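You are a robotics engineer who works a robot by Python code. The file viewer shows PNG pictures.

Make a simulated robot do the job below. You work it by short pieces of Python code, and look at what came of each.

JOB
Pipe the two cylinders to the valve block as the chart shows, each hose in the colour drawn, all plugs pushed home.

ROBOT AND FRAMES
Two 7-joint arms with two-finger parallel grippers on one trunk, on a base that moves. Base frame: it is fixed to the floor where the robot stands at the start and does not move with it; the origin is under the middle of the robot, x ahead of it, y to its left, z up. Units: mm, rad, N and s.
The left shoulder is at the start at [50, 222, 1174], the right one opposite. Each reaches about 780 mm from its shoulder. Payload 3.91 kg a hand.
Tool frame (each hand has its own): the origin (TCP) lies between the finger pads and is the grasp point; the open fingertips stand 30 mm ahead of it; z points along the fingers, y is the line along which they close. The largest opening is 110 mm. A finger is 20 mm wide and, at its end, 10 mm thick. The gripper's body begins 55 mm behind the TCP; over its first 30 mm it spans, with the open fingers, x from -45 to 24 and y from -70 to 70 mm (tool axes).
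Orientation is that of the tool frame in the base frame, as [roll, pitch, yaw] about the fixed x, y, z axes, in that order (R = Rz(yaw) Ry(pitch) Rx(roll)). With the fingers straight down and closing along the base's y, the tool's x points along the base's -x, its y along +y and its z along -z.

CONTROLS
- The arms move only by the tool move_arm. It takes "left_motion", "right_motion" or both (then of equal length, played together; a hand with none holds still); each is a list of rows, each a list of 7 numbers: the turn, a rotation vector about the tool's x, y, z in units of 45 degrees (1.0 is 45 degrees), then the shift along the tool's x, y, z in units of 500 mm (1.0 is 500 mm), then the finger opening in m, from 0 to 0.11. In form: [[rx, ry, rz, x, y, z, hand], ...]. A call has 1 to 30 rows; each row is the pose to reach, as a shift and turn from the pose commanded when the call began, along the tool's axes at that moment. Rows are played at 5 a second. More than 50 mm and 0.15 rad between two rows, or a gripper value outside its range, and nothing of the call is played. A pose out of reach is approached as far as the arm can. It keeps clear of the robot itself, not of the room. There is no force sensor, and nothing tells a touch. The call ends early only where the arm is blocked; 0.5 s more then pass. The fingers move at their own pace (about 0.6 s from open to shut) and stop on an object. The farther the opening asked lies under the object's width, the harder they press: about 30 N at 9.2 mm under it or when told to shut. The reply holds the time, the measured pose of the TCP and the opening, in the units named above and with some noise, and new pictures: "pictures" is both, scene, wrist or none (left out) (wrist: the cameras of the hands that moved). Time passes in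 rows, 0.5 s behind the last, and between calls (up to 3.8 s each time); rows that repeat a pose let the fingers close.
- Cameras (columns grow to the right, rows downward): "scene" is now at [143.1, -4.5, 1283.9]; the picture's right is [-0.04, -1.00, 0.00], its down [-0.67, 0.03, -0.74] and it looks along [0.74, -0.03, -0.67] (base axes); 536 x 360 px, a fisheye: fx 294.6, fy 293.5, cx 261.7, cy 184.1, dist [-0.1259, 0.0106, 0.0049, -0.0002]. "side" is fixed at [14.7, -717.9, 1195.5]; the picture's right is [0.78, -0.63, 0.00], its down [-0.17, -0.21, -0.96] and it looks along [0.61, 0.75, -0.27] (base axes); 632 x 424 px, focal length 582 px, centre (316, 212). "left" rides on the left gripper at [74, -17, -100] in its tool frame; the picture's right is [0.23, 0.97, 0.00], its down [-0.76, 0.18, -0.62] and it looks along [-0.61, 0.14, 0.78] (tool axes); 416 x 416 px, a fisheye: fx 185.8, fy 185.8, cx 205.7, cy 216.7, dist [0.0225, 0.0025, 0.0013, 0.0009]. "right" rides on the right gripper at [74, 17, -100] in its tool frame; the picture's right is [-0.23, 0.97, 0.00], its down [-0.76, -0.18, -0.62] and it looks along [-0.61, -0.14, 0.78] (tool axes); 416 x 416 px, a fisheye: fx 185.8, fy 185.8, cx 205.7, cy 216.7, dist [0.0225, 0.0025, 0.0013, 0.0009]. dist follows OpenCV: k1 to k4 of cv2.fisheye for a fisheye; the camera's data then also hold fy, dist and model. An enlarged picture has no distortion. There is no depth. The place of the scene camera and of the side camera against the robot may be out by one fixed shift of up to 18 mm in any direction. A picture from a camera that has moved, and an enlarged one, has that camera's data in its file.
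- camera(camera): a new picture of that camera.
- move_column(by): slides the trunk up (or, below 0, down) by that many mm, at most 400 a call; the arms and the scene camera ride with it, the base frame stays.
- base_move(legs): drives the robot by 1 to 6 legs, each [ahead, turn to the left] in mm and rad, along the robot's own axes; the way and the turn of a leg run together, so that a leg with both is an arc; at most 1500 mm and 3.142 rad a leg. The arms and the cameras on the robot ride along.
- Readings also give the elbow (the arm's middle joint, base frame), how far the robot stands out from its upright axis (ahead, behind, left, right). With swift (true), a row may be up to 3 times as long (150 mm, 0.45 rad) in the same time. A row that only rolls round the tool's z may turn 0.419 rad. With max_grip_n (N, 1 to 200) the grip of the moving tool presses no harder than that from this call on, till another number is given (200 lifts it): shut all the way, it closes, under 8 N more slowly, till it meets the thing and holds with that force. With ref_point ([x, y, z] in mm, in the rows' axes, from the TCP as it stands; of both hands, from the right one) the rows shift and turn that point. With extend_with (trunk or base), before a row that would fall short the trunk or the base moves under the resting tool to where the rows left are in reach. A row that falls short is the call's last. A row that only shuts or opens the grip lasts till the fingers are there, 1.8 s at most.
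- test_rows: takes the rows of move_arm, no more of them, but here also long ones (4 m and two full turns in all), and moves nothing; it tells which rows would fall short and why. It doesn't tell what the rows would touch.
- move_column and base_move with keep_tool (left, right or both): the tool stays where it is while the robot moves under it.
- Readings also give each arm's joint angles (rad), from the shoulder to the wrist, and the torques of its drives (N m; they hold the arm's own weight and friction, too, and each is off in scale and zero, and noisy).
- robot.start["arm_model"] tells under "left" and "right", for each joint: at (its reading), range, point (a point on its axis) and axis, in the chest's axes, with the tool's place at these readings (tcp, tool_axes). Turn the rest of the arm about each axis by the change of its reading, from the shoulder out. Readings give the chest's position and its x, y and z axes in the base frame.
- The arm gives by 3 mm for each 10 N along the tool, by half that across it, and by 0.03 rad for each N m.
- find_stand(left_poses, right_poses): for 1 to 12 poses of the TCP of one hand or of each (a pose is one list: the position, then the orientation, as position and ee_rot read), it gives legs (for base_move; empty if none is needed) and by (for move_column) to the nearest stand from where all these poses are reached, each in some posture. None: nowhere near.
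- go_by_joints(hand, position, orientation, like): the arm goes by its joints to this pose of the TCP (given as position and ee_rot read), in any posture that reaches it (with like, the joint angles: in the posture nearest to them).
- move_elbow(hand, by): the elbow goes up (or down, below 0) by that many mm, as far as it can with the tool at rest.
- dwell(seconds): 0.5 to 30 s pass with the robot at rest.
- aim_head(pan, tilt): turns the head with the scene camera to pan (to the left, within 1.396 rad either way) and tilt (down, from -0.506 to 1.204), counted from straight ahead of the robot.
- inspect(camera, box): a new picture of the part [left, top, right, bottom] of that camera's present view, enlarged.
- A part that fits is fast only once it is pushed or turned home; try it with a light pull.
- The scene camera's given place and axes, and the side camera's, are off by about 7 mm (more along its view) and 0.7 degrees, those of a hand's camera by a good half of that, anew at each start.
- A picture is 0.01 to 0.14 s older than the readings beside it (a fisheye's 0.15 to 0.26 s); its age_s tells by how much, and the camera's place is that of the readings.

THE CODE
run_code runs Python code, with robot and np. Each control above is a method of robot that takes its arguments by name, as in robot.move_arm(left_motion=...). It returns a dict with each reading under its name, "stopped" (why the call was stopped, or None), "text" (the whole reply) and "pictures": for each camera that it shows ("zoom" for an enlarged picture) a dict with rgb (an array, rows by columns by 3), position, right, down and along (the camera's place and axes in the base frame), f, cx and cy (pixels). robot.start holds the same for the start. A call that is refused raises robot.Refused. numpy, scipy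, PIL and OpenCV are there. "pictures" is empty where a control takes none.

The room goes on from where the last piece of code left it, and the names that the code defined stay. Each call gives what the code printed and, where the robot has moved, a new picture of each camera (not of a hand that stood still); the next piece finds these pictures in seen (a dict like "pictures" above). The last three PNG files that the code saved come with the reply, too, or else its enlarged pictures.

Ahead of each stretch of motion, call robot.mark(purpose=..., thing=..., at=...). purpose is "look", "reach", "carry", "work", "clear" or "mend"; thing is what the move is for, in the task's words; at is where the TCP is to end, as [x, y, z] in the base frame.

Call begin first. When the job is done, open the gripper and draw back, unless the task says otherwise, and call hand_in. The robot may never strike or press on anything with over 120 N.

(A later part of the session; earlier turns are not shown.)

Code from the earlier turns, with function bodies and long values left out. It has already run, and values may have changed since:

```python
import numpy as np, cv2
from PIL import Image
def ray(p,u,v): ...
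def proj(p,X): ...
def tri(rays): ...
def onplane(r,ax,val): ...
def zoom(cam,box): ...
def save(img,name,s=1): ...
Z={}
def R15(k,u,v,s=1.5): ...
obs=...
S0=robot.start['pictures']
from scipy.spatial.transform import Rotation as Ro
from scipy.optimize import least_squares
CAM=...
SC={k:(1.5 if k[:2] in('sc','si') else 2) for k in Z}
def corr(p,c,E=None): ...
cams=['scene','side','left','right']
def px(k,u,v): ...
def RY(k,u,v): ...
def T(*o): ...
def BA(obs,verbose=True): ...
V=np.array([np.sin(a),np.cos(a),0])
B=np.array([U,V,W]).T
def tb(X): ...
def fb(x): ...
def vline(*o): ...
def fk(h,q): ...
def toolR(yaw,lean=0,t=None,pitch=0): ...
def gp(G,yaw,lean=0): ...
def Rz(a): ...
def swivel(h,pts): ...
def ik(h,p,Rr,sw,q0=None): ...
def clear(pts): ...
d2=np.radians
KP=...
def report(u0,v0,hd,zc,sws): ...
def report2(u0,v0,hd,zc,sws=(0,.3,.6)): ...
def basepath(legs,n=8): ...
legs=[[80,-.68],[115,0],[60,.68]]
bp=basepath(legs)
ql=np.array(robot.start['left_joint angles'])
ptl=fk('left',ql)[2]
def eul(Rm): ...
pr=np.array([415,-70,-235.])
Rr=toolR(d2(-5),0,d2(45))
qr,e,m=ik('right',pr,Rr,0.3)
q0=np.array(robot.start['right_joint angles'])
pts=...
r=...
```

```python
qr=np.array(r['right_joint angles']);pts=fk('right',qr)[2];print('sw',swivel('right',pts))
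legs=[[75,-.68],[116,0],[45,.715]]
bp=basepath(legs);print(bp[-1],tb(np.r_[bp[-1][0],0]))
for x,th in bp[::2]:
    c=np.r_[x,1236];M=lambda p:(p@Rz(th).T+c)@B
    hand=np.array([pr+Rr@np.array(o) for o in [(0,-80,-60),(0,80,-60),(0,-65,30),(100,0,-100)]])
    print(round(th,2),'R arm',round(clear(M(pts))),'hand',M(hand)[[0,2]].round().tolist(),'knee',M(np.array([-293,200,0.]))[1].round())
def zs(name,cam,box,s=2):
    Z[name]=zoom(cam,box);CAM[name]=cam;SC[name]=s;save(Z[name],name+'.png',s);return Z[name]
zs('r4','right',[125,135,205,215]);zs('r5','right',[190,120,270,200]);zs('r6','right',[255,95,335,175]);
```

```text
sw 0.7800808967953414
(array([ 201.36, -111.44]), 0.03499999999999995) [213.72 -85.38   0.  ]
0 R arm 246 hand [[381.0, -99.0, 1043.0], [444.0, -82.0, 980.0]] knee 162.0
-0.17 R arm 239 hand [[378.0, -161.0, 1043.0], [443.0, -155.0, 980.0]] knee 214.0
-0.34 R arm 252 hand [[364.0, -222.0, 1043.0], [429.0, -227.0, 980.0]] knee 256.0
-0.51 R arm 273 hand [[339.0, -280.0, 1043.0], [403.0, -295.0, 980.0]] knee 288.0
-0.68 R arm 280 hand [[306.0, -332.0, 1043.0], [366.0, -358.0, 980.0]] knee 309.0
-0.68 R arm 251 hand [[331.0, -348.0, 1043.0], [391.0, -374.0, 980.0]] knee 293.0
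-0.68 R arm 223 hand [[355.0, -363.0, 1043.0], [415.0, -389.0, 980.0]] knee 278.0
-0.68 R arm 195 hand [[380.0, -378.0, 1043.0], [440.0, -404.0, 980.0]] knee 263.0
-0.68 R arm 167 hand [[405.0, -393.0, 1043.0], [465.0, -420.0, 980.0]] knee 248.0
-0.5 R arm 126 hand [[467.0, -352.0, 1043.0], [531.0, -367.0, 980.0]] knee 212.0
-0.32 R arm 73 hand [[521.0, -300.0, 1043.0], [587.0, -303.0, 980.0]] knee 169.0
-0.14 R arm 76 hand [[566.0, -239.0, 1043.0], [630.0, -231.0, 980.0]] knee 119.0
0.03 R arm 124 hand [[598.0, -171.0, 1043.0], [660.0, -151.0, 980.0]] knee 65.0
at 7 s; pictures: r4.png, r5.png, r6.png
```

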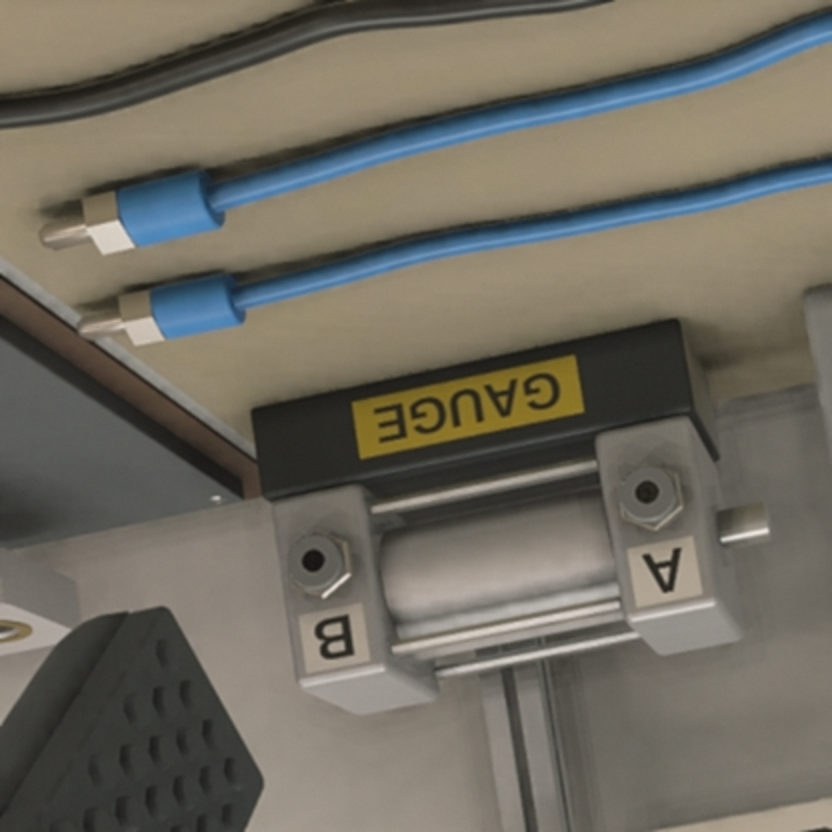

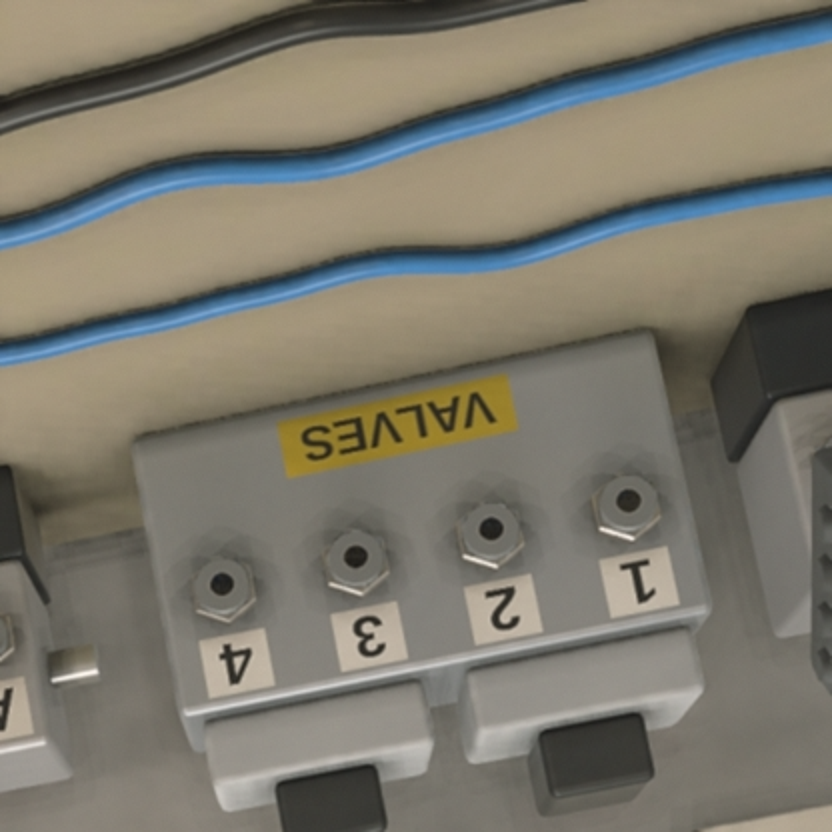

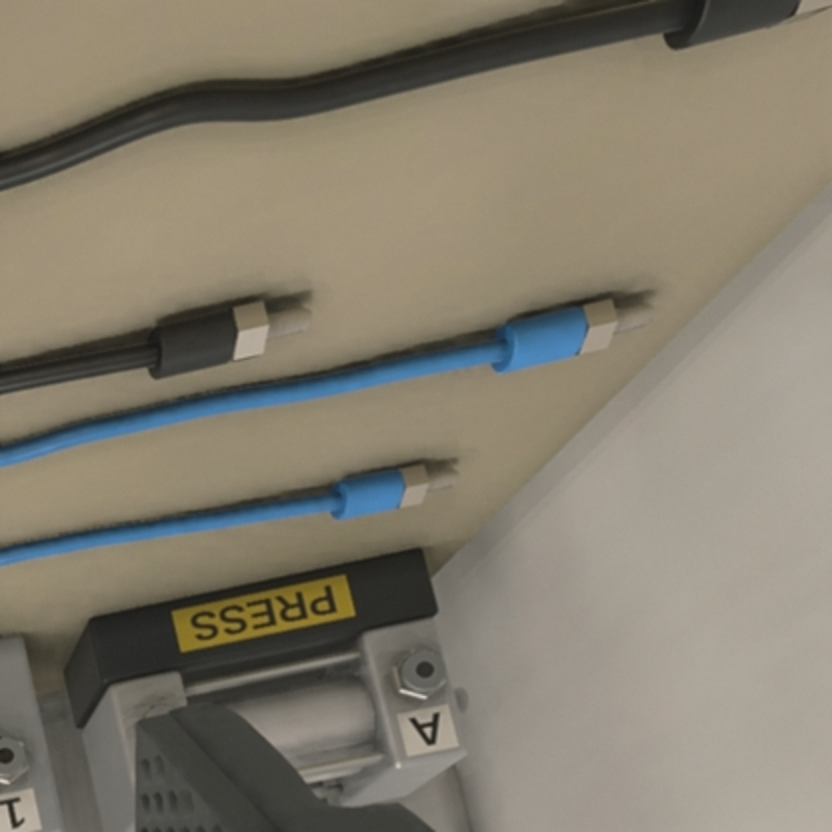

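```python
obs['GA']+=[('r4',647,492)];obs['GB']+=[('r4',313,560)];obs['4']+=[('r5',222,584)];obs['3']+=[('r5',355,556)];obs['2']+=[('r5',491,529)];obs['1']+=[('r5',628,501)];obs['PA']+=[('r6',424,669)]
obs['b2R_tip']+=[('r4',41,236)];obs['b1R_tip']+=[('r4',79,327)];obs['b2R_back']+=[('r4',212,199)];obs['b1R_back']+=[('r4',235,297)]
obs['b2L_back']+=[('r6',503,351)];obs['b1L_back']+=[('r6',337,502)];obs['k1L_back']+=[('r6',156,356)]
obs['Glab_TL']+=[('r4',584,413)];obs['Glab_BR']+=[('r4',352,402)];obs['Plab_TL']+=[('r6',356,616)];obs['Plab_BR']+=[('r6',172,610)]
ERR,P=BA(obs)
for n in P: print(n,tb(P[n]),T(*obs[n])[1])
r=robot.move_elbow(hand='right',by=-45);print(r['text'])
qr=np.array(r['right_joint angles']);pts=fk('right',qr)[2];print('sw',swivel('right',pts))
print([round(clear((pts@Rz(th).T+np.r_[x,1236])@B)) for x,th in bp])
```

```text
[[-2.81 -3.05  0.11  0.71  0.22 18.25]
 [-1.07 15.95 -6.86  7.63  6.2  23.97]
 [-6.83  2.88  7.05 -2.12  0.43 20.46]
 [ 2.11  0.44 15.68  4.43  4.49 32.27]] [-5.82  3.29 -8.18] rms 1.0612887932144317
PA [787.74 269.68 854.39] [0.3 0.3 0.5 0.6]
PB [786.35 168.98 851.79] [0.1 0.1 0.2]
1 [785.8  105.77 849.94] [0.2 0.1 0.1 0.4 0.4]
2 [785.09  66.12 849.06] [0.3 0.2 0.3 0.1 0.3]
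3 [784.99  26.59 847.94] [0.3 0.3 0.6]
4 [784.24 -13.23 846.74] [0.2 0.1 0.2]
GA [783.08 -87.   845.28] [0.3 0.1 0.3 0.2]
GB [ 781.36 -188.66  842.78] [0.9 0.2 0.8 0.7 0.3]
b1L_back [731.94 225.17 805.36] [0.1 0.3 0.2 0.6 0.6]
b2L_back [663.16 243.25 806.71] [0.4 0.3 0.3 0.2 0.7]
k1L_back [627.48 133.05 803.61] [0.2 0.9 0.6 1.3 0.9]
k2L_back [557.52 221.95 807.42] [0.6 0.5 0.9]
b1R_tip [ 710.34 -212.73  794.2 ] [0.6 0.3 0.4 1.2 0.1 0.7]
k1R_tip [ 620.54 -307.53  793.42] [0.7 0.3 0.2 0.6]
k2R_tip [ 558.99 -216.56  795.62] [0.4 0.4 0.4 0.4]
b2R_tip [ 666.74 -195.51  794.2 ] [0.4 0.2 0.6 0.1 0.5]
b1L_tip [733.73 267.28 806.09] [0.5 0.2 0.5 0.5]
b2L_tip [662.42 285.11 808.33] [0.4 0.2 0.2 0.3]
k1L_tip [627.86 174.66 804.88] [0.3 0.3]
k2L_tip [558.23 264.25 807.42] [0.2 0.2]
b1R_back [ 713.33 -171.42  794.48] [0.7 0.2 1.  0.5 0.3]
b2R_back [ 665.43 -153.05  796.44] [0.6 0.5 0.4 0.2]
k1R_back [ 622.3  -266.25  792.13] [0.3 0.2 0.3]
k2R_back [ 559.39 -174.9   795.41] [0.4 0.2 0.5]
screw [ 660.56 -235.79  795.97] [0.3 0.4 0.7 0.3 0.3]
matFR [ 488.2  -209.07  788.29] [0.5 0.3 0.5]
Plab_TL [795.03 254.45 822.63] [0.6 0.4 0.9 0.6]
Plab_BR [794.18 185.79 803.03] [0.3 0.2 0.2 0.2]
Glab_TL [ 790.72 -102.16  813.38] [0.4 0.5 0.2 1.2 0.8]
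Glab_BR [ 790.83 -172.89  793.51] [1.  2.2 1.  1.2]
time: 7.8
left_position: [535.6, 139.6, 1349.3]
left_ee_rot: [-3.141, 0.0, -3.141]
left_grip_width: 110.1
left_joint angles: [2.204, 0.084, -1.888, 0.485, 2.1, -2.009, 0.419]
left_joint torques: [13.56, 0.0, 1.72, -2.36, -0.09, 0.36, -0.01]
left_elbow: [293.4, 225.8, 1410.6]
right_position: [414.6, -70.0, 999.8]
right_ee_rot: [-3.139, 0.787, 3.055]
right_grip_width: 110.1
right_joint angles: [0.393, 0.213, -0.853, 2.203, -0.208, -1.831, 0.878]
right_joint torques: [7.86, -2.27, 2.54, 4.49, -0.61, 0.4, -0.01]
right_elbow: [176.7, -273.0, 969.6]
trunk travel left (down, up): [-478.0, 4.0]
robot x, y, heading: [0.3, 0.1, 0.002]
stands out: [581.0, 293.0, 296.0, 341.0]
chest position: [-0.7, -0.0, 1236.0]
chest axes: [[1.0, 0.0, -0.0001], [0.0, 1.0, 0.0001], [0.0001, -0.0001, 1.0]]
head pan, tilt: [-0.044, 0.731]
sw 0.4592969291690945
[310, 307, 306, 309, 314, 315, 313, 307, 297, 284, 271, 258, 245, 232, 219, 206, 193, 185, 174, 158, 139, 127, 127, 138, 157]
at 8 s; pictures: scene, side
```

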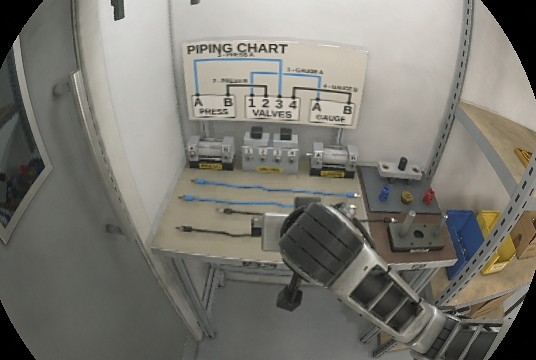

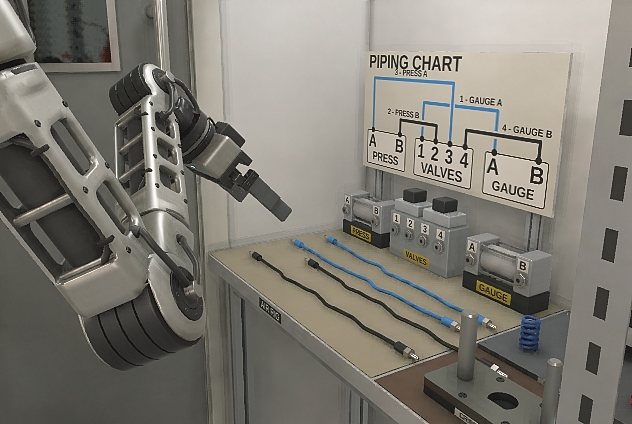

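```python
np.set_printoptions(precision=4)
for k in ['L','l1','l2','r1','r4','r5','r6','S','sc_l','sc_r']:
    print(k,{a:b for a,b in Z[k].items() if a not in('rgb','dist')})
for i in range(3):
    p=robot.camera(camera='right');print(p['pictures']['right']['position'],p['pictures']['right']['along'],p['pictures']['right']['right'],p.get('right_position'),p.get('right_ee_rot'),p['text'][:80])
print(seen.keys())
```

```text
L {'position': array([ 462.2,  123.4, 1386.5]), 'right': array([-0.2279,  0.9737, -0.0017]), 'down': array([0.759 , 0.1787, 0.626 ]), 'along': array([ 0.6098,  0.1412, -0.7798]), 'f': 185.8, 'cx': 205.7, 'cy': 216.7, 'fy': 185.8, 'model': 'fisheye', 'age_s': 0.207}
l1 {'position': array([ 462.2,  123.4, 1386.5]), 'right': array([-0.2279,  0.9737, -0.0017]), 'down': array([0.759 , 0.1787, 0.626 ]), 'along': array([ 0.6098,  0.1412, -0.7798]), 'f': 630.2, 'cx': 648.1, 'cy': 328.2, 'age_s': 0.207}
l2 {'position': array([ 462.2,  123.4, 1386.5]), 'right': array([-0.2279,  0.9737, -0.0017]), 'down': array([0.759 , 0.1787, 0.626 ]), 'along': array([ 0.6098,  0.1412, -0.7798]), 'f': 895.8, 'cx': 343.8, 'cy': 349.2, 'age_s': 0.207}
r1 {'position': array([ 246.5, -102.5, 1299.3]), 'right': array([ 0.2274,  0.9738, -0.0008]), 'down': array([ 0.7615, -0.1774,  0.6235]), 'along': array([ 0.607 , -0.1424, -0.7819]), 'f': 914.2, 'cx': 342.9, 'cy': 216.7, 'age_s': 0.218}
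r4 {'position': array([ 295. ,  -41.9, 1018.6]), 'right': array([0.2462, 0.9558, 0.1606]), 'down': array([ 0.0779, -0.1847,  0.9797]), 'along': array([ 0.9661, -0.2288, -0.1199]), 'f': 848.0, 'cx': 418.9, 'cy': 423.8, 'age_s': 0.244}
r5 {'position': array([ 295. ,  -41.9, 1018.6]), 'right': array([0.2462, 0.9558, 0.1606]), 'down': array([ 0.0779, -0.1847,  0.9797]), 'along': array([ 0.9661, -0.2288, -0.1199]), 'f': 826.5, 'cx': 82.9, 'cy': 490.6, 'age_s': 0.244}
r6 {'position': array([ 295. ,  -41.9, 1018.6]), 'right': array([0.2462, 0.9558, 0.1606]), 'down': array([ 0.0779, -0.1847,  0.9797]), 'along': array([ 0.9661, -0.2288, -0.1199]), 'f': 586.2, 'cx': -161.6, 'cy': 547.8, 'age_s': 0.244}
S {'position': array([ 143.1,   -4.5, 1283.9]), 'right': array([-0.0436, -0.999 ,  0.    ]), 'down': array([-0.667 ,  0.0291, -0.7445]), 'along': array([ 0.7438, -0.0325, -0.6676]), 'f': 294.6, 'cx': 261.7, 'cy': 184.1, 'fy': 293.5, 'model': 'fisheye', 'age_s': 0.215}
sc_l {'position': array([ 143.1,   -4.5, 1283.9]), 'right': array([-0.0436, -0.999 ,  0.    ]), 'down': array([-0.667 ,  0.0291, -0.7445]), 'along': array([ 0.7438, -0.0325, -0.6676]), 'f': 1611.1, 'cx': 545.5, 'cy': 472.4, 'age_s': 0.215}
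sc_r {'position': array([ 143.1,   -4.5, 1283.9]), 'right': array([-0.0436, -0.999 ,  0.    ]), 'down': array([-0.667 ,  0.0291, -0.7445]), 'along': array([ 0.7438, -0.0325, -0.6676]), 'f': 1434.0, 'cx': -213.6, 'cy': 461.8, 'age_s': 0.215}
[ 295.   -42.2 1018.6] [ 0.9662 -0.2273 -0.1215] [0.2449 0.9563 0.1599] None None taken
[ 295.   -42.2 1018.6] [ 0.9662 -0.2273 -0.1215] [0.2449 0.9563 0.1599] None None taken
[ 295.   -42.2 1018.6] [ 0.9662 -0.2273 -0.1215] [0.2449 0.9563 0.1599] None None taken
dict_keys(['scene', 'right', 'left', 'side'])
at 8 s; pictures: none, as the robot has not moved
```

```python
from scipy.sparse import lil_matrix
np.set_printoptions(precision=2)
PORTS=['PA','PB','1','2','3','4','GA','GB']
def vkey(k): return (CAM[k],)+tuple(np.round(Z[k]['position'],2))+tuple(np.round(Z[k]['along'],4))
def projv(C,X):
    return np.array([proj(C,x) for x in X])
VERR={}
def corr2(k,E,VE):
    c=CAM[k];e=dict(E);e[c]=E[c]+VE.get(vkey(k),0);return corr(Z[k],c,e)
def RY(k,u,v): return ray(corr2(k,ERR,VERR),*px(k,u,v))
def BA(obs,sp=.5,sr=1.5,verbose=True,level=None):
    names=list(obs);X0=[T(*obs[n])[0] for n in names]
    ks=sorted({o[0] for n in names for o in obs[n]});vs=sorted({vkey(k) for k in ks if CAM[k]!='side'});nv=len(vs);o0=27+6*nv
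    sc=np.array([1,1,1,.001,.001,.001])
    def un(x):
        E={c:x[6*i:6*i+6]*sc for i,c in enumerate(cams)};E['shift']=x[24:27]
        return E,{v:x[27+6*i:33+6*i]*sc for i,v in enumerate(vs)}
    byk={k:[(i,px(k,u,v)) for i,n in enumerate(names) for kk,u,v in obs[n] if kk==k] for k in ks}
    byk={k:(np.array([a for a,b in l]),np.array([b for a,b in l])) for k,l in byk.items()}
    ip=[names.index(n) for n in PORTS if n in names];ig=[i for i,n in enumerate(names) if n.endswith('_tip') or n.endswith('_back')]
    def f(x):
        E,VE=un(x);X=x[o0:].reshape(-1,3);r=[]
        for k in ks:
            C=corr2(k,E,VE);ii,uv=byk[k]
            if C.get('model')=='fisheye': pp=projv(C,X[ii])
            else:
                d=X[ii]-C['position'];z=d@C['along'];pp=np.c_[C['cx']+C['f']*(d@C['right'])/z,C['cy']+C['f']*(d@C['down'])/z]
            r.append((pp-uv).ravel()/0.8)
        for i,c in enumerate(cams):
            s=1 if i<2 else .55
            r+=[x[6*i:6*i+3]/(np.array([3.5,3.5,6])*s),x[6*i+3:6*i+6]/(7*s)]
        r.append(x[24:27]/8);r.append((x[27:o0].reshape(-1,6)/np.array([sp]*3+[sr]*3)).ravel())
        r.append((X[ip,2]-X[ip,2].mean())/.2)
        if ig: r.append((X[ig,2]-X[ig,2].mean())/.7)
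        return np.concatenate(r)
    x=np.r_[np.zeros(o0),np.ravel(X0)]
    s=least_squares(f,x,loss='soft_l1',f_scale=2,max_nfev=40)
    E,VE=un(s.x);P={n:s.x[o0+3*i:o0+3+3*i] for i,n in enumerate(names)}
    if verbose:
        print(s.x[:24].reshape(4,6),s.x[24:27],'rms',np.sqrt(np.mean(s.fun**2)))
        for i,v in enumerate(vs): print(v[:4],s.x[27+6*i:33+6*i])
    return E,VE,P
ERR,VERR,P=BA(obs)
for n in P: print(n,tb(P[n]),T(*obs[n])[1])
```

```text
[[-3.59  0.43 -3.63  4.76  1.6  -8.72]
 [ 1.82  2.18 -5.62 -6.93 -0.69 -1.28]
 [-0.46  3.98  2.37  4.42 -1.76 -0.45]
 [ 0.01  1.25 11.97 -4.17  7.32  7.58]] [-5.92  2.15 -5.97] rms 0.8171669022855184
('left', np.float64(462.2), np.float64(123.4), np.float64(1386.5)) [-0.03  0.19  0.05  0.59 -0.26 -0.07]
('right', np.float64(246.5), np.float64(-102.5), np.float64(1299.3)) [-0.26 -0.25  0.4   1.53 -2.95  2.11]
('right', np.float64(295.0), np.float64(-41.9), np.float64(1018.6)) [ 0.27  0.34 -0.24 -2.5  11.85 -0.95]
('scene', np.float64(143.1), np.float64(-4.5), np.float64(1283.9)) [-0.07  0.01 -0.02  0.21  0.07 -0.34]
PA [783.14 272.11 853.55] [0.3 0.4 0.1 0.6]
PB [782.67 170.77 853.59] [0.1 0.2 0.3]
1 [782.62 107.32 853.52] [0.2 0.1 0.1 0.1 0.3]
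2 [782.41  67.59 853.57] [0.2 0.1 0.1 0.3 0.4]
3 [782.62  28.01 853.52] [0.3 0.3 0.5]
4 [782.22 -11.88 853.45] [0.1 0.1 0.1]
GA [782.17 -85.55 853.59] [0.2 0.2 0.3 0.2]
GB [ 781.79 -187.05  853.57] [0.8 0.2 0.6 0.5 0.2]
b1L_back [728.09 225.37 805.14] [0.1 0.2 0.2 0.5 0.4]
b2L_back [659.14 242.59 805.24] [0.2 0.2 0.3 0.3 0.3]
k1L_back [624.59 131.06 804.99] [0.2 0.7 0.6 0.5 0.6]
k2L_back [553.74 219.54 805.44] [0.4 0.2 0.5]
b1R_tip [ 711.52 -213.4   805.05] [0.5 0.1 0.1 0.8 0.1 0.4]
k1R_tip [ 623.   -309.37  805.68] [0.4 0.2 0.1 0.2]
k2R_tip [ 560.21 -219.84  805.38] [0.3 0.3 0.3 0.4]
b2R_tip [ 667.18 -196.73  804.83] [0.5 0.3 0.2 0.  0.4]
b1L_tip [729.21 267.7  805.04] [0.5 0.2 0.5 0.5]
b2L_tip [658.05 284.86 805.58] [0.4 0.1 0.1 0.4]
k1L_tip [624.33 172.91 805.23] [0.4 0.4]
k2L_tip [553.25 261.86 805.17] [0. 0.]
b1R_back [ 713.38 -171.88  804.84] [0.5 0.2 0.5 0.3 0.1]
b2R_back [ 665.99 -154.71  805.31] [0.4 0.3 0.1 0.3]
k1R_back [ 623.45 -267.62  804.7 ] [0.5 0.3 0.4]
k2R_back [ 559.89 -178.17  804.93] [0.3 0.1 0.4]
screw [ 662.02 -237.2   806.98] [0.2 0.4 0.4 0.3 0.4]
matFR [ 489.31 -213.47  798.43] [0.3 0.4 0.2]
Plab_TL [790.84 256.25 822.2 ] [0.6 0.3 0.7 0.3]
Plab_BR [790.72 186.69 804.47] [0.2 0.3 0.2 0.3]
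Glab_TL [ 790.19 -101.4   822.24] [0.5 0.6 0.2 1.4 1. ]
Glab_BR [ 790.37 -172.17  804.8 ] [0.9 1.7 0.4 0.9]
at 8 s; pictures: none, as the robot has not moved
```

```python
def blob(k,u,v,rad=14):
    # centre of the dark disc near (u,v), given in saved-picture pixels
    s=SC[k];g=cv2.cvtColor(Z[k]['rgb'],cv2.COLOR_RGB2GRAY).astype(float);c=px(k,u,v)
    yy,xx=np.mgrid[:g.shape[0],:g.shape[1]]
    for _ in range(4):
        m=np.hypot(xx-c[0],yy-c[1])<rad/s
        lo,hi=np.percentile(g[m],5),np.percentile(g[m],85)
        w=np.clip((hi-g)/(hi-lo)*2-.5,0,1)*m;c=np.array([(w*xx).sum(),(w*yy).sum()])/w.sum()
    return tuple(np.round((c+.5)*s-.5,1))
zs('r7','right',[190,120,270,200])
for k in('r5','r7'):
    print(Z[k]['position'],Z[k]['along']*1000,Z[k]['right']*1000,[blob(k,*c,18) for c in[(222,584),(355,556),(491,529),(628,501)]])
```

```text
[ 295.   -41.9 1018.6] [ 966.1 -228.8 -119.9] [246.2 955.8 160.6] [(np.float64(221.7), np.float64(583.8)), (np.float64(355.4), np.float64(556.4)), (np.float64(490.9), np.float64(528.5)), (np.float64(628.1), np.float64(500.3))]
[ 295.   -42.2 1018.6] [ 966.2 -227.3 -121.5] [244.9 956.3 159.9] [(np.float64(231.4), np.float64(588.2)), (np.float64(361.8), np.float64(559.5)), (np.float64(494.1), np.float64(532.9)), (np.float64(627.6), np.float64(506.8))]
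at 8 s; pictures: r7.png
```

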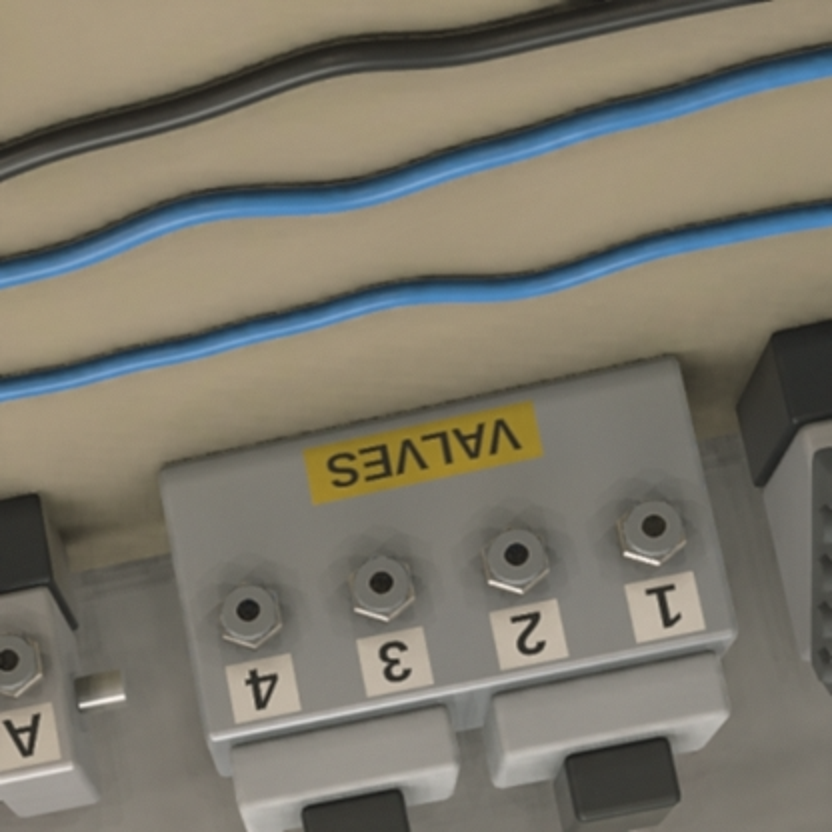

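```python
for n in obs: obs[n]=[o for o in obs[n] if o[0] not in('r4','r5','r6')]
zs('r8','right',[125,135,205,215]);zs('r9','right',[255,95,335,175])
for n,c in zip('4321',[(248,610),(381,583),(516,554),(653,526)]): obs[n].append(('r7',*blob('r7',*c,18)))
```

```text
at 8 s; pictures: r8.png, r9.png
```

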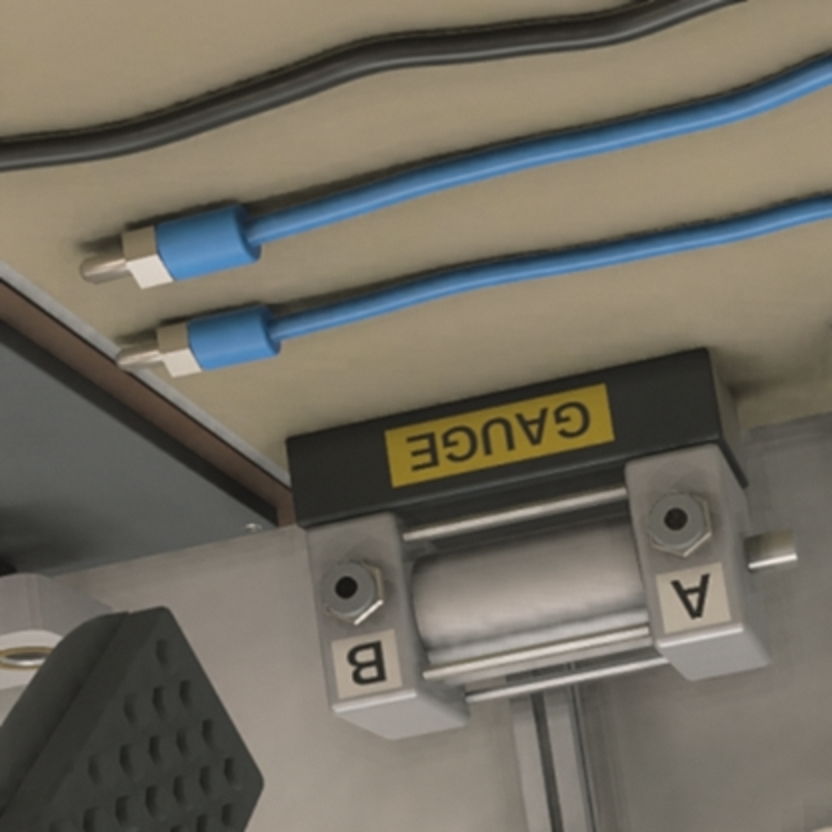

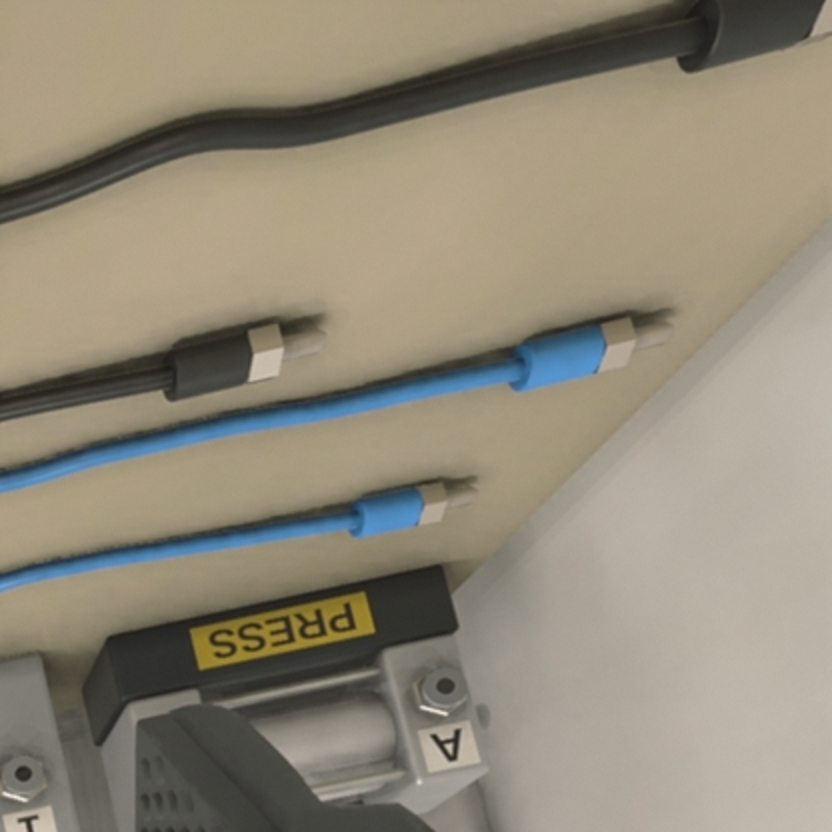

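```python
obs['GA']+=[('r8',*blob('r8',675,518,18))];obs['GB']+=[('r8',*blob('r8',346,587,18))];obs['PA']+=[('r9',*blob('r9',445,686,14))]
obs['b2R_tip']+=[('r8',81,270)];obs['b1R_tip']+=[('r8',116,359)];obs['b2R_back']+=[('r8',249,233)];obs['b1R_back']+=[('r8',271,330)]
obs['b2L_back']+=[('r9',519,369)];obs['b1L_back']+=[('r9',355,521)];obs['k1L_back']+=[('r9',170,378)]
obs['Glab_TL']+=[('r8',613,441)];obs['Glab_BR']+=[('r8',386,430)];obs['Plab_TL']+=[('r9',375,633)];obs['Plab_BR']+=[('r9',190,629)]
VERR={}
ERR,VERR,P=BA(obs)
for n in P: print(n,tb(P[n]),T(*obs[n])[1])
robot.mark(purpose='reach',thing='blue hose',at=[618,-167,1000])
r=robot.base_move(legs=legs);print(r['text'])
```

```text
[[-3.05  0.59 -5.05  6.93  1.17 -9.9 ]
 [ 1.72  1.8  -4.67 -5.1  -1.75 -4.47]
 [-0.23  3.61 -2.52  3.96 -2.   -1.76]
 [ 0.    3.26  6.5  -0.96  2.86  7.32]] [-7.83  1.8  -3.56] rms 0.6410620294270423
('left', np.float64(462.2), np.float64(123.4), np.float64(1386.5)) [-0.02  0.18 -0.05  0.54 -0.3  -0.26]
('right', np.float64(246.5), np.float64(-102.5), np.float64(1299.3)) [ 0.06 -0.05  0.51 -0.04 -0.14  1.23]
('right', np.float64(295.0), np.float64(-42.2), np.float64(1018.6)) [-0.06  0.22 -0.37 -0.11  0.56 -0.34]
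('scene', np.float64(143.1), np.float64(-4.5), np.float64(1283.9)) [-0.06  0.01 -0.03  0.29  0.05 -0.37]
PA [778.9  270.74 859.48] [0.2 0.3 0.1 0.5]
PB [778.62 169.68 859.51] [0.1 0.2 0.2]
1 [778.68 106.45 859.42] [0.2 0.1 0.1 0.1 0.3]
2 [778.56  66.84 859.47] [0.2 0.1 0.1 0.3 0.4]
3 [778.86  27.38 859.44] [0.2 0.2 0.3]
4 [778.48 -12.46 859.37] [0.1 0.1 0.1]
GA [778.55 -85.91 859.5 ] [0.2 0.1 0.2 0.1]
GB [ 778.35 -187.1   859.49] [0.7 0.2 0.5 0.4 0.3]
b1L_back [724.32 224.05 810.99] [0.  0.3 0.2 0.5 0.5]
b2L_back [655.6  241.13 810.74] [0.1 0.1 0.3 0.2 0.1]
k1L_back [621.33 129.9  810.41] [0.1 0.5 0.6 0.8 0.1]
k2L_back [550.56 218.07 810.73] [0.4 0.3 0.5]
b1R_tip [ 708.37 -213.62  810.92] [0.4 0.1 0.1 0.7 0.1 0.5]
k1R_tip [ 620.26 -309.48  811.34] [0.4 0.2 0.1 0.3]
k2R_tip [ 557.61 -220.27  810.8 ] [0.3 0.2 0.3 0.4]
b2R_tip [ 664.35 -197.06  810.36] [0.5 0.3 0.2 0.  0.4]
b1L_tip [725.47 266.28 810.74] [0.5 0.2 0.5 0.5]
b2L_tip [654.47 283.31 811.17] [0.4 0.1 0.1 0.4]
k1L_tip [620.99 171.64 810.79] [0.4 0.4]
k2L_tip [549.95 260.24 810.62] [0. 0.]
b1R_back [ 710.25 -172.07  810.78] [0.6 0.2 0.3 0.3 0.3]
b2R_back [ 663.05 -155.04  810.84] [0.4 0.4 0.1 0.4]
k1R_back [ 620.72 -267.85  810.3 ] [0.5 0.3 0.4]
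k2R_back [ 557.14 -178.58  810.5 ] [0.3 0.1 0.3]
screw [ 659.1  -237.4   812.71] [0.2 0.4 0.4 0.3 0.4]
matFR [ 486.78 -213.91  803.87] [0.2 0.3 0.2]
Plab_TL [786.64 254.82 828.28] [0.5 0.3 0.7 0.4]
Plab_BR [786.7  185.48 810.67] [0.3 0.2 0.1 0.2]
Glab_TL [ 786.6  -101.75  828.3 ] [0.5 0.7 0.3 1.6 1.2]
Glab_BR [ 786.88 -172.24  810.87] [0.8 1.8 0.1 1.2]
time: 13.2
left_position: [733.3, 51.3, 1349.3]
left_ee_rot: [3.141, 0.002, -3.095]
left_grip_width: 110.1
left_joint angles: [2.203, 0.084, -1.885, 0.485, 2.096, -2.011, 0.419]
left_joint torques: [13.59, 0.73, 1.89, -2.06, -0.1, 0.44, -0.01]
left_elbow: [485.7, 126.7, 1407.3]
right_position: [621.7, -164.8, 1000.7]
right_ee_rot: [-3.139, 0.788, 3.101]
right_grip_width: 110.1
right_joint angles: [0.393, 0.215, -0.853, 2.204, -0.208, -1.829, 0.878]
right_joint torques: [7.99, -2.48, 2.13, 4.08, -0.64, 0.32, 0.07]
right_elbow: [393.0, -373.8, 968.1]
trunk travel left (down, up): [-478.0, 4.0]
robot x, y, heading: [206.2, -113.9, 0.048]
stands out: [581.0, 293.0, 296.0, 341.0]
chest position: [204.8, -113.6, 1235.9]
chest axes: [[0.9989, 0.0467, -0.0001], [-0.0467, 0.9989, 0.0], [0.0001, 0.0, 1.0]]
head pan, tilt: [-0.044, 0.731]
at 13 s; pictures: scene, right, left, side
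```

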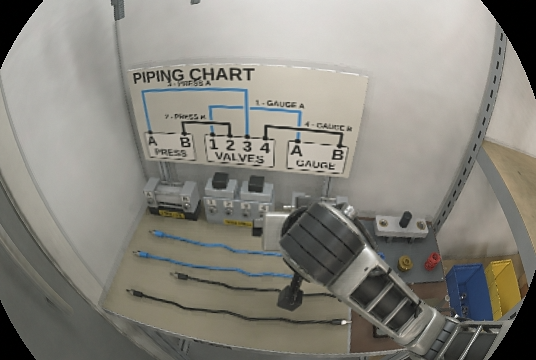

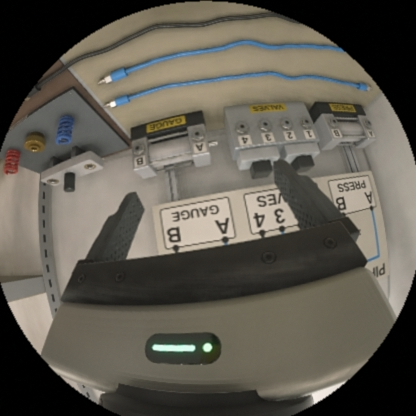

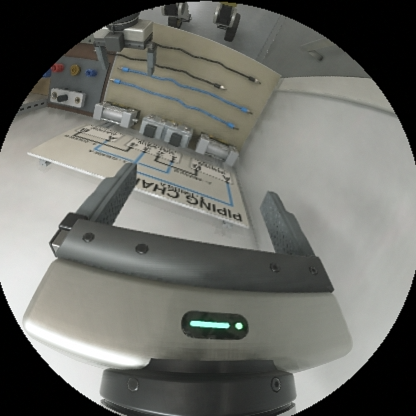

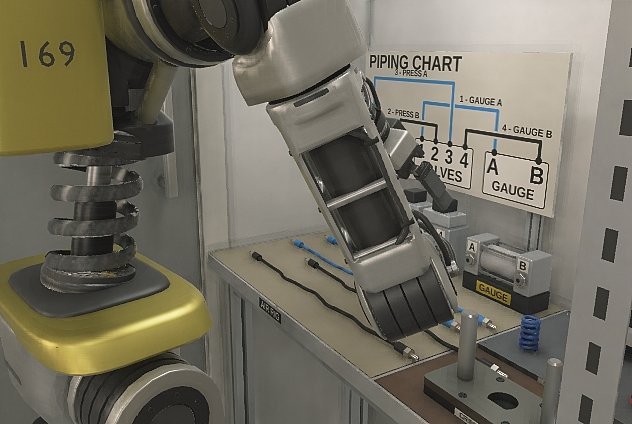

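```python
cnt=[0]
def zat(cam,X,half=35,s=2,name=None,store=True):
    p=corr(robot.camera(camera=cam)['pictures'][cam],cam);c=proj(p,X);H,Wd=p['rgb'].shape[:2]
    hx=half*(Wd/H if cam=='side' else 1)
    c=np.clip(c,[hx,half],[Wd-hx,H-half])
    cnt[0]+=1;name=name or '%s_%d'%(cam,cnt[0])
    Z[name]=zoom(cam,[c[0]-hx,c[1]-half,c[0]+hx,c[1]+half]);CAM[name]=cam;SC[name]=s
    return name
def pj(k,X):
    return (proj(corr2(k,ERR,VERR),X)+.5)*SC[k]-.5
def draw(k,pts=(),pts2=(),fn=None):
    s=SC[k];im=cv2.resize(Z[k]['rgb'],None,fx=s,fy=s,interpolation=cv2.INTER_CUBIC).copy()
    for p in pts: cv2.drawMarker(im,tuple(int(round(a)) for a in p),(255,0,0),cv2.MARKER_CROSS,9,1)
    for p in pts2: cv2.drawMarker(im,tuple(int(round(a)) for a in p),(0,255,0),cv2.MARKER_TILTED_CROSS,7,1)
    if fn!='': Image.fromarray(im).save((fn or k)+'.png')
    return im
def mosaic(ims,fn,w=2):
    h=max(i.shape[0] for i in ims);ww=max(i.shape[1] for i in ims);n=len(ims);rows=(n+w-1)//w
    M=np.zeros((rows*h,min(w,n)*ww,3),np.uint8)
    for i,im in enumerate(ims): M[i//w*h:i//w*h+im.shape[0],i%w*ww:i%w*ww+im.shape[1]]=im
    Image.fromarray(M).save(fn+'.png')
def seeports(k,names):
    out={}
    for n in names:
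        c=pj(k,P[n]);rad=np.linalg.norm(pj(k,P[n]+5.5*V)-c)
        if not(rad<c[0]<Z[k]['rgb'].shape[1]*SC[k]-rad and rad<c[1]<Z[k]['rgb'].shape[0]*SC[k]-rad): continue
        b=blob(k,*c,rad*1.5);b=blob(k,*b,rad);out[n]=b
    return out
ks=[zat('right',(P['GA']+P['GB'])/2,38),zat('right',(P['2']+P['3'])/2,35),zat('right',(P['PA']+P['PB'])/2,35),zat('scene',(P['PA']+P['PB'])/2,35,1.5),zat('scene',(P['2']+P['3'])/2,35,1.5),zat('left',(P['PA']+P['1'])/2,38),zat('left',(P['4']+P['GB'])/2,38)]
det={};ims=[]
for k in ks:
    det[k]=seeports(k,PORTS);ims.append(draw(k,[pj(k,P[n]) for n in det[k]],det[k].values(),''));print(k,{n:np.round(np.array(b)-pj(k,P[n]),1) for n,b in det[k].items()})
mosaic(ims[:2],'m1');mosaic(ims[2:5],'m2');mosaic(ims[5:],'m3')
```

```text
right_1 {'GA': array([  8.3, -17.8]), 'GB': array([  5.5, -16.7])}
right_2 {'1': array([ 10.1, -16.6]), '2': array([  9.3, -16.4]), '3': array([  8.2, -17.2]), '4': array([  8.3, -15.8])}
right_3 {'PA': array([ 4.3, -6.2]), 'PB': array([ 3.5, -6. ]), '1': array([ 3.2, -5.8]), '2': array([ 2.7, -5.7])}
scene_4 {'PA': array([ 3. , -5.5]), 'PB': array([-37.4,  26.6])}
scene_5 {'1': array([ 2. , -5.3]), '2': array([ 1.9, -5.3]), '3': array([ 2.1, -3.9]), '4': array([-34.3, -36.5])}
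left_6 {'PA': array([-33.4, -10.5]), 'PB': array([ 0.8, -1.3]), '1': array([ 5.4, -2.8]), '2': array([13.1, 18.2])}
left_7 {'3': array([5.6, 9.1]), '4': array([ 4.5, 22.3]), 'GA': array([11.6,  4.9]), 'GB': array([-37.3,  -2.4])}
at 13 s; pictures: m1.png, m2.png, m3.png
```

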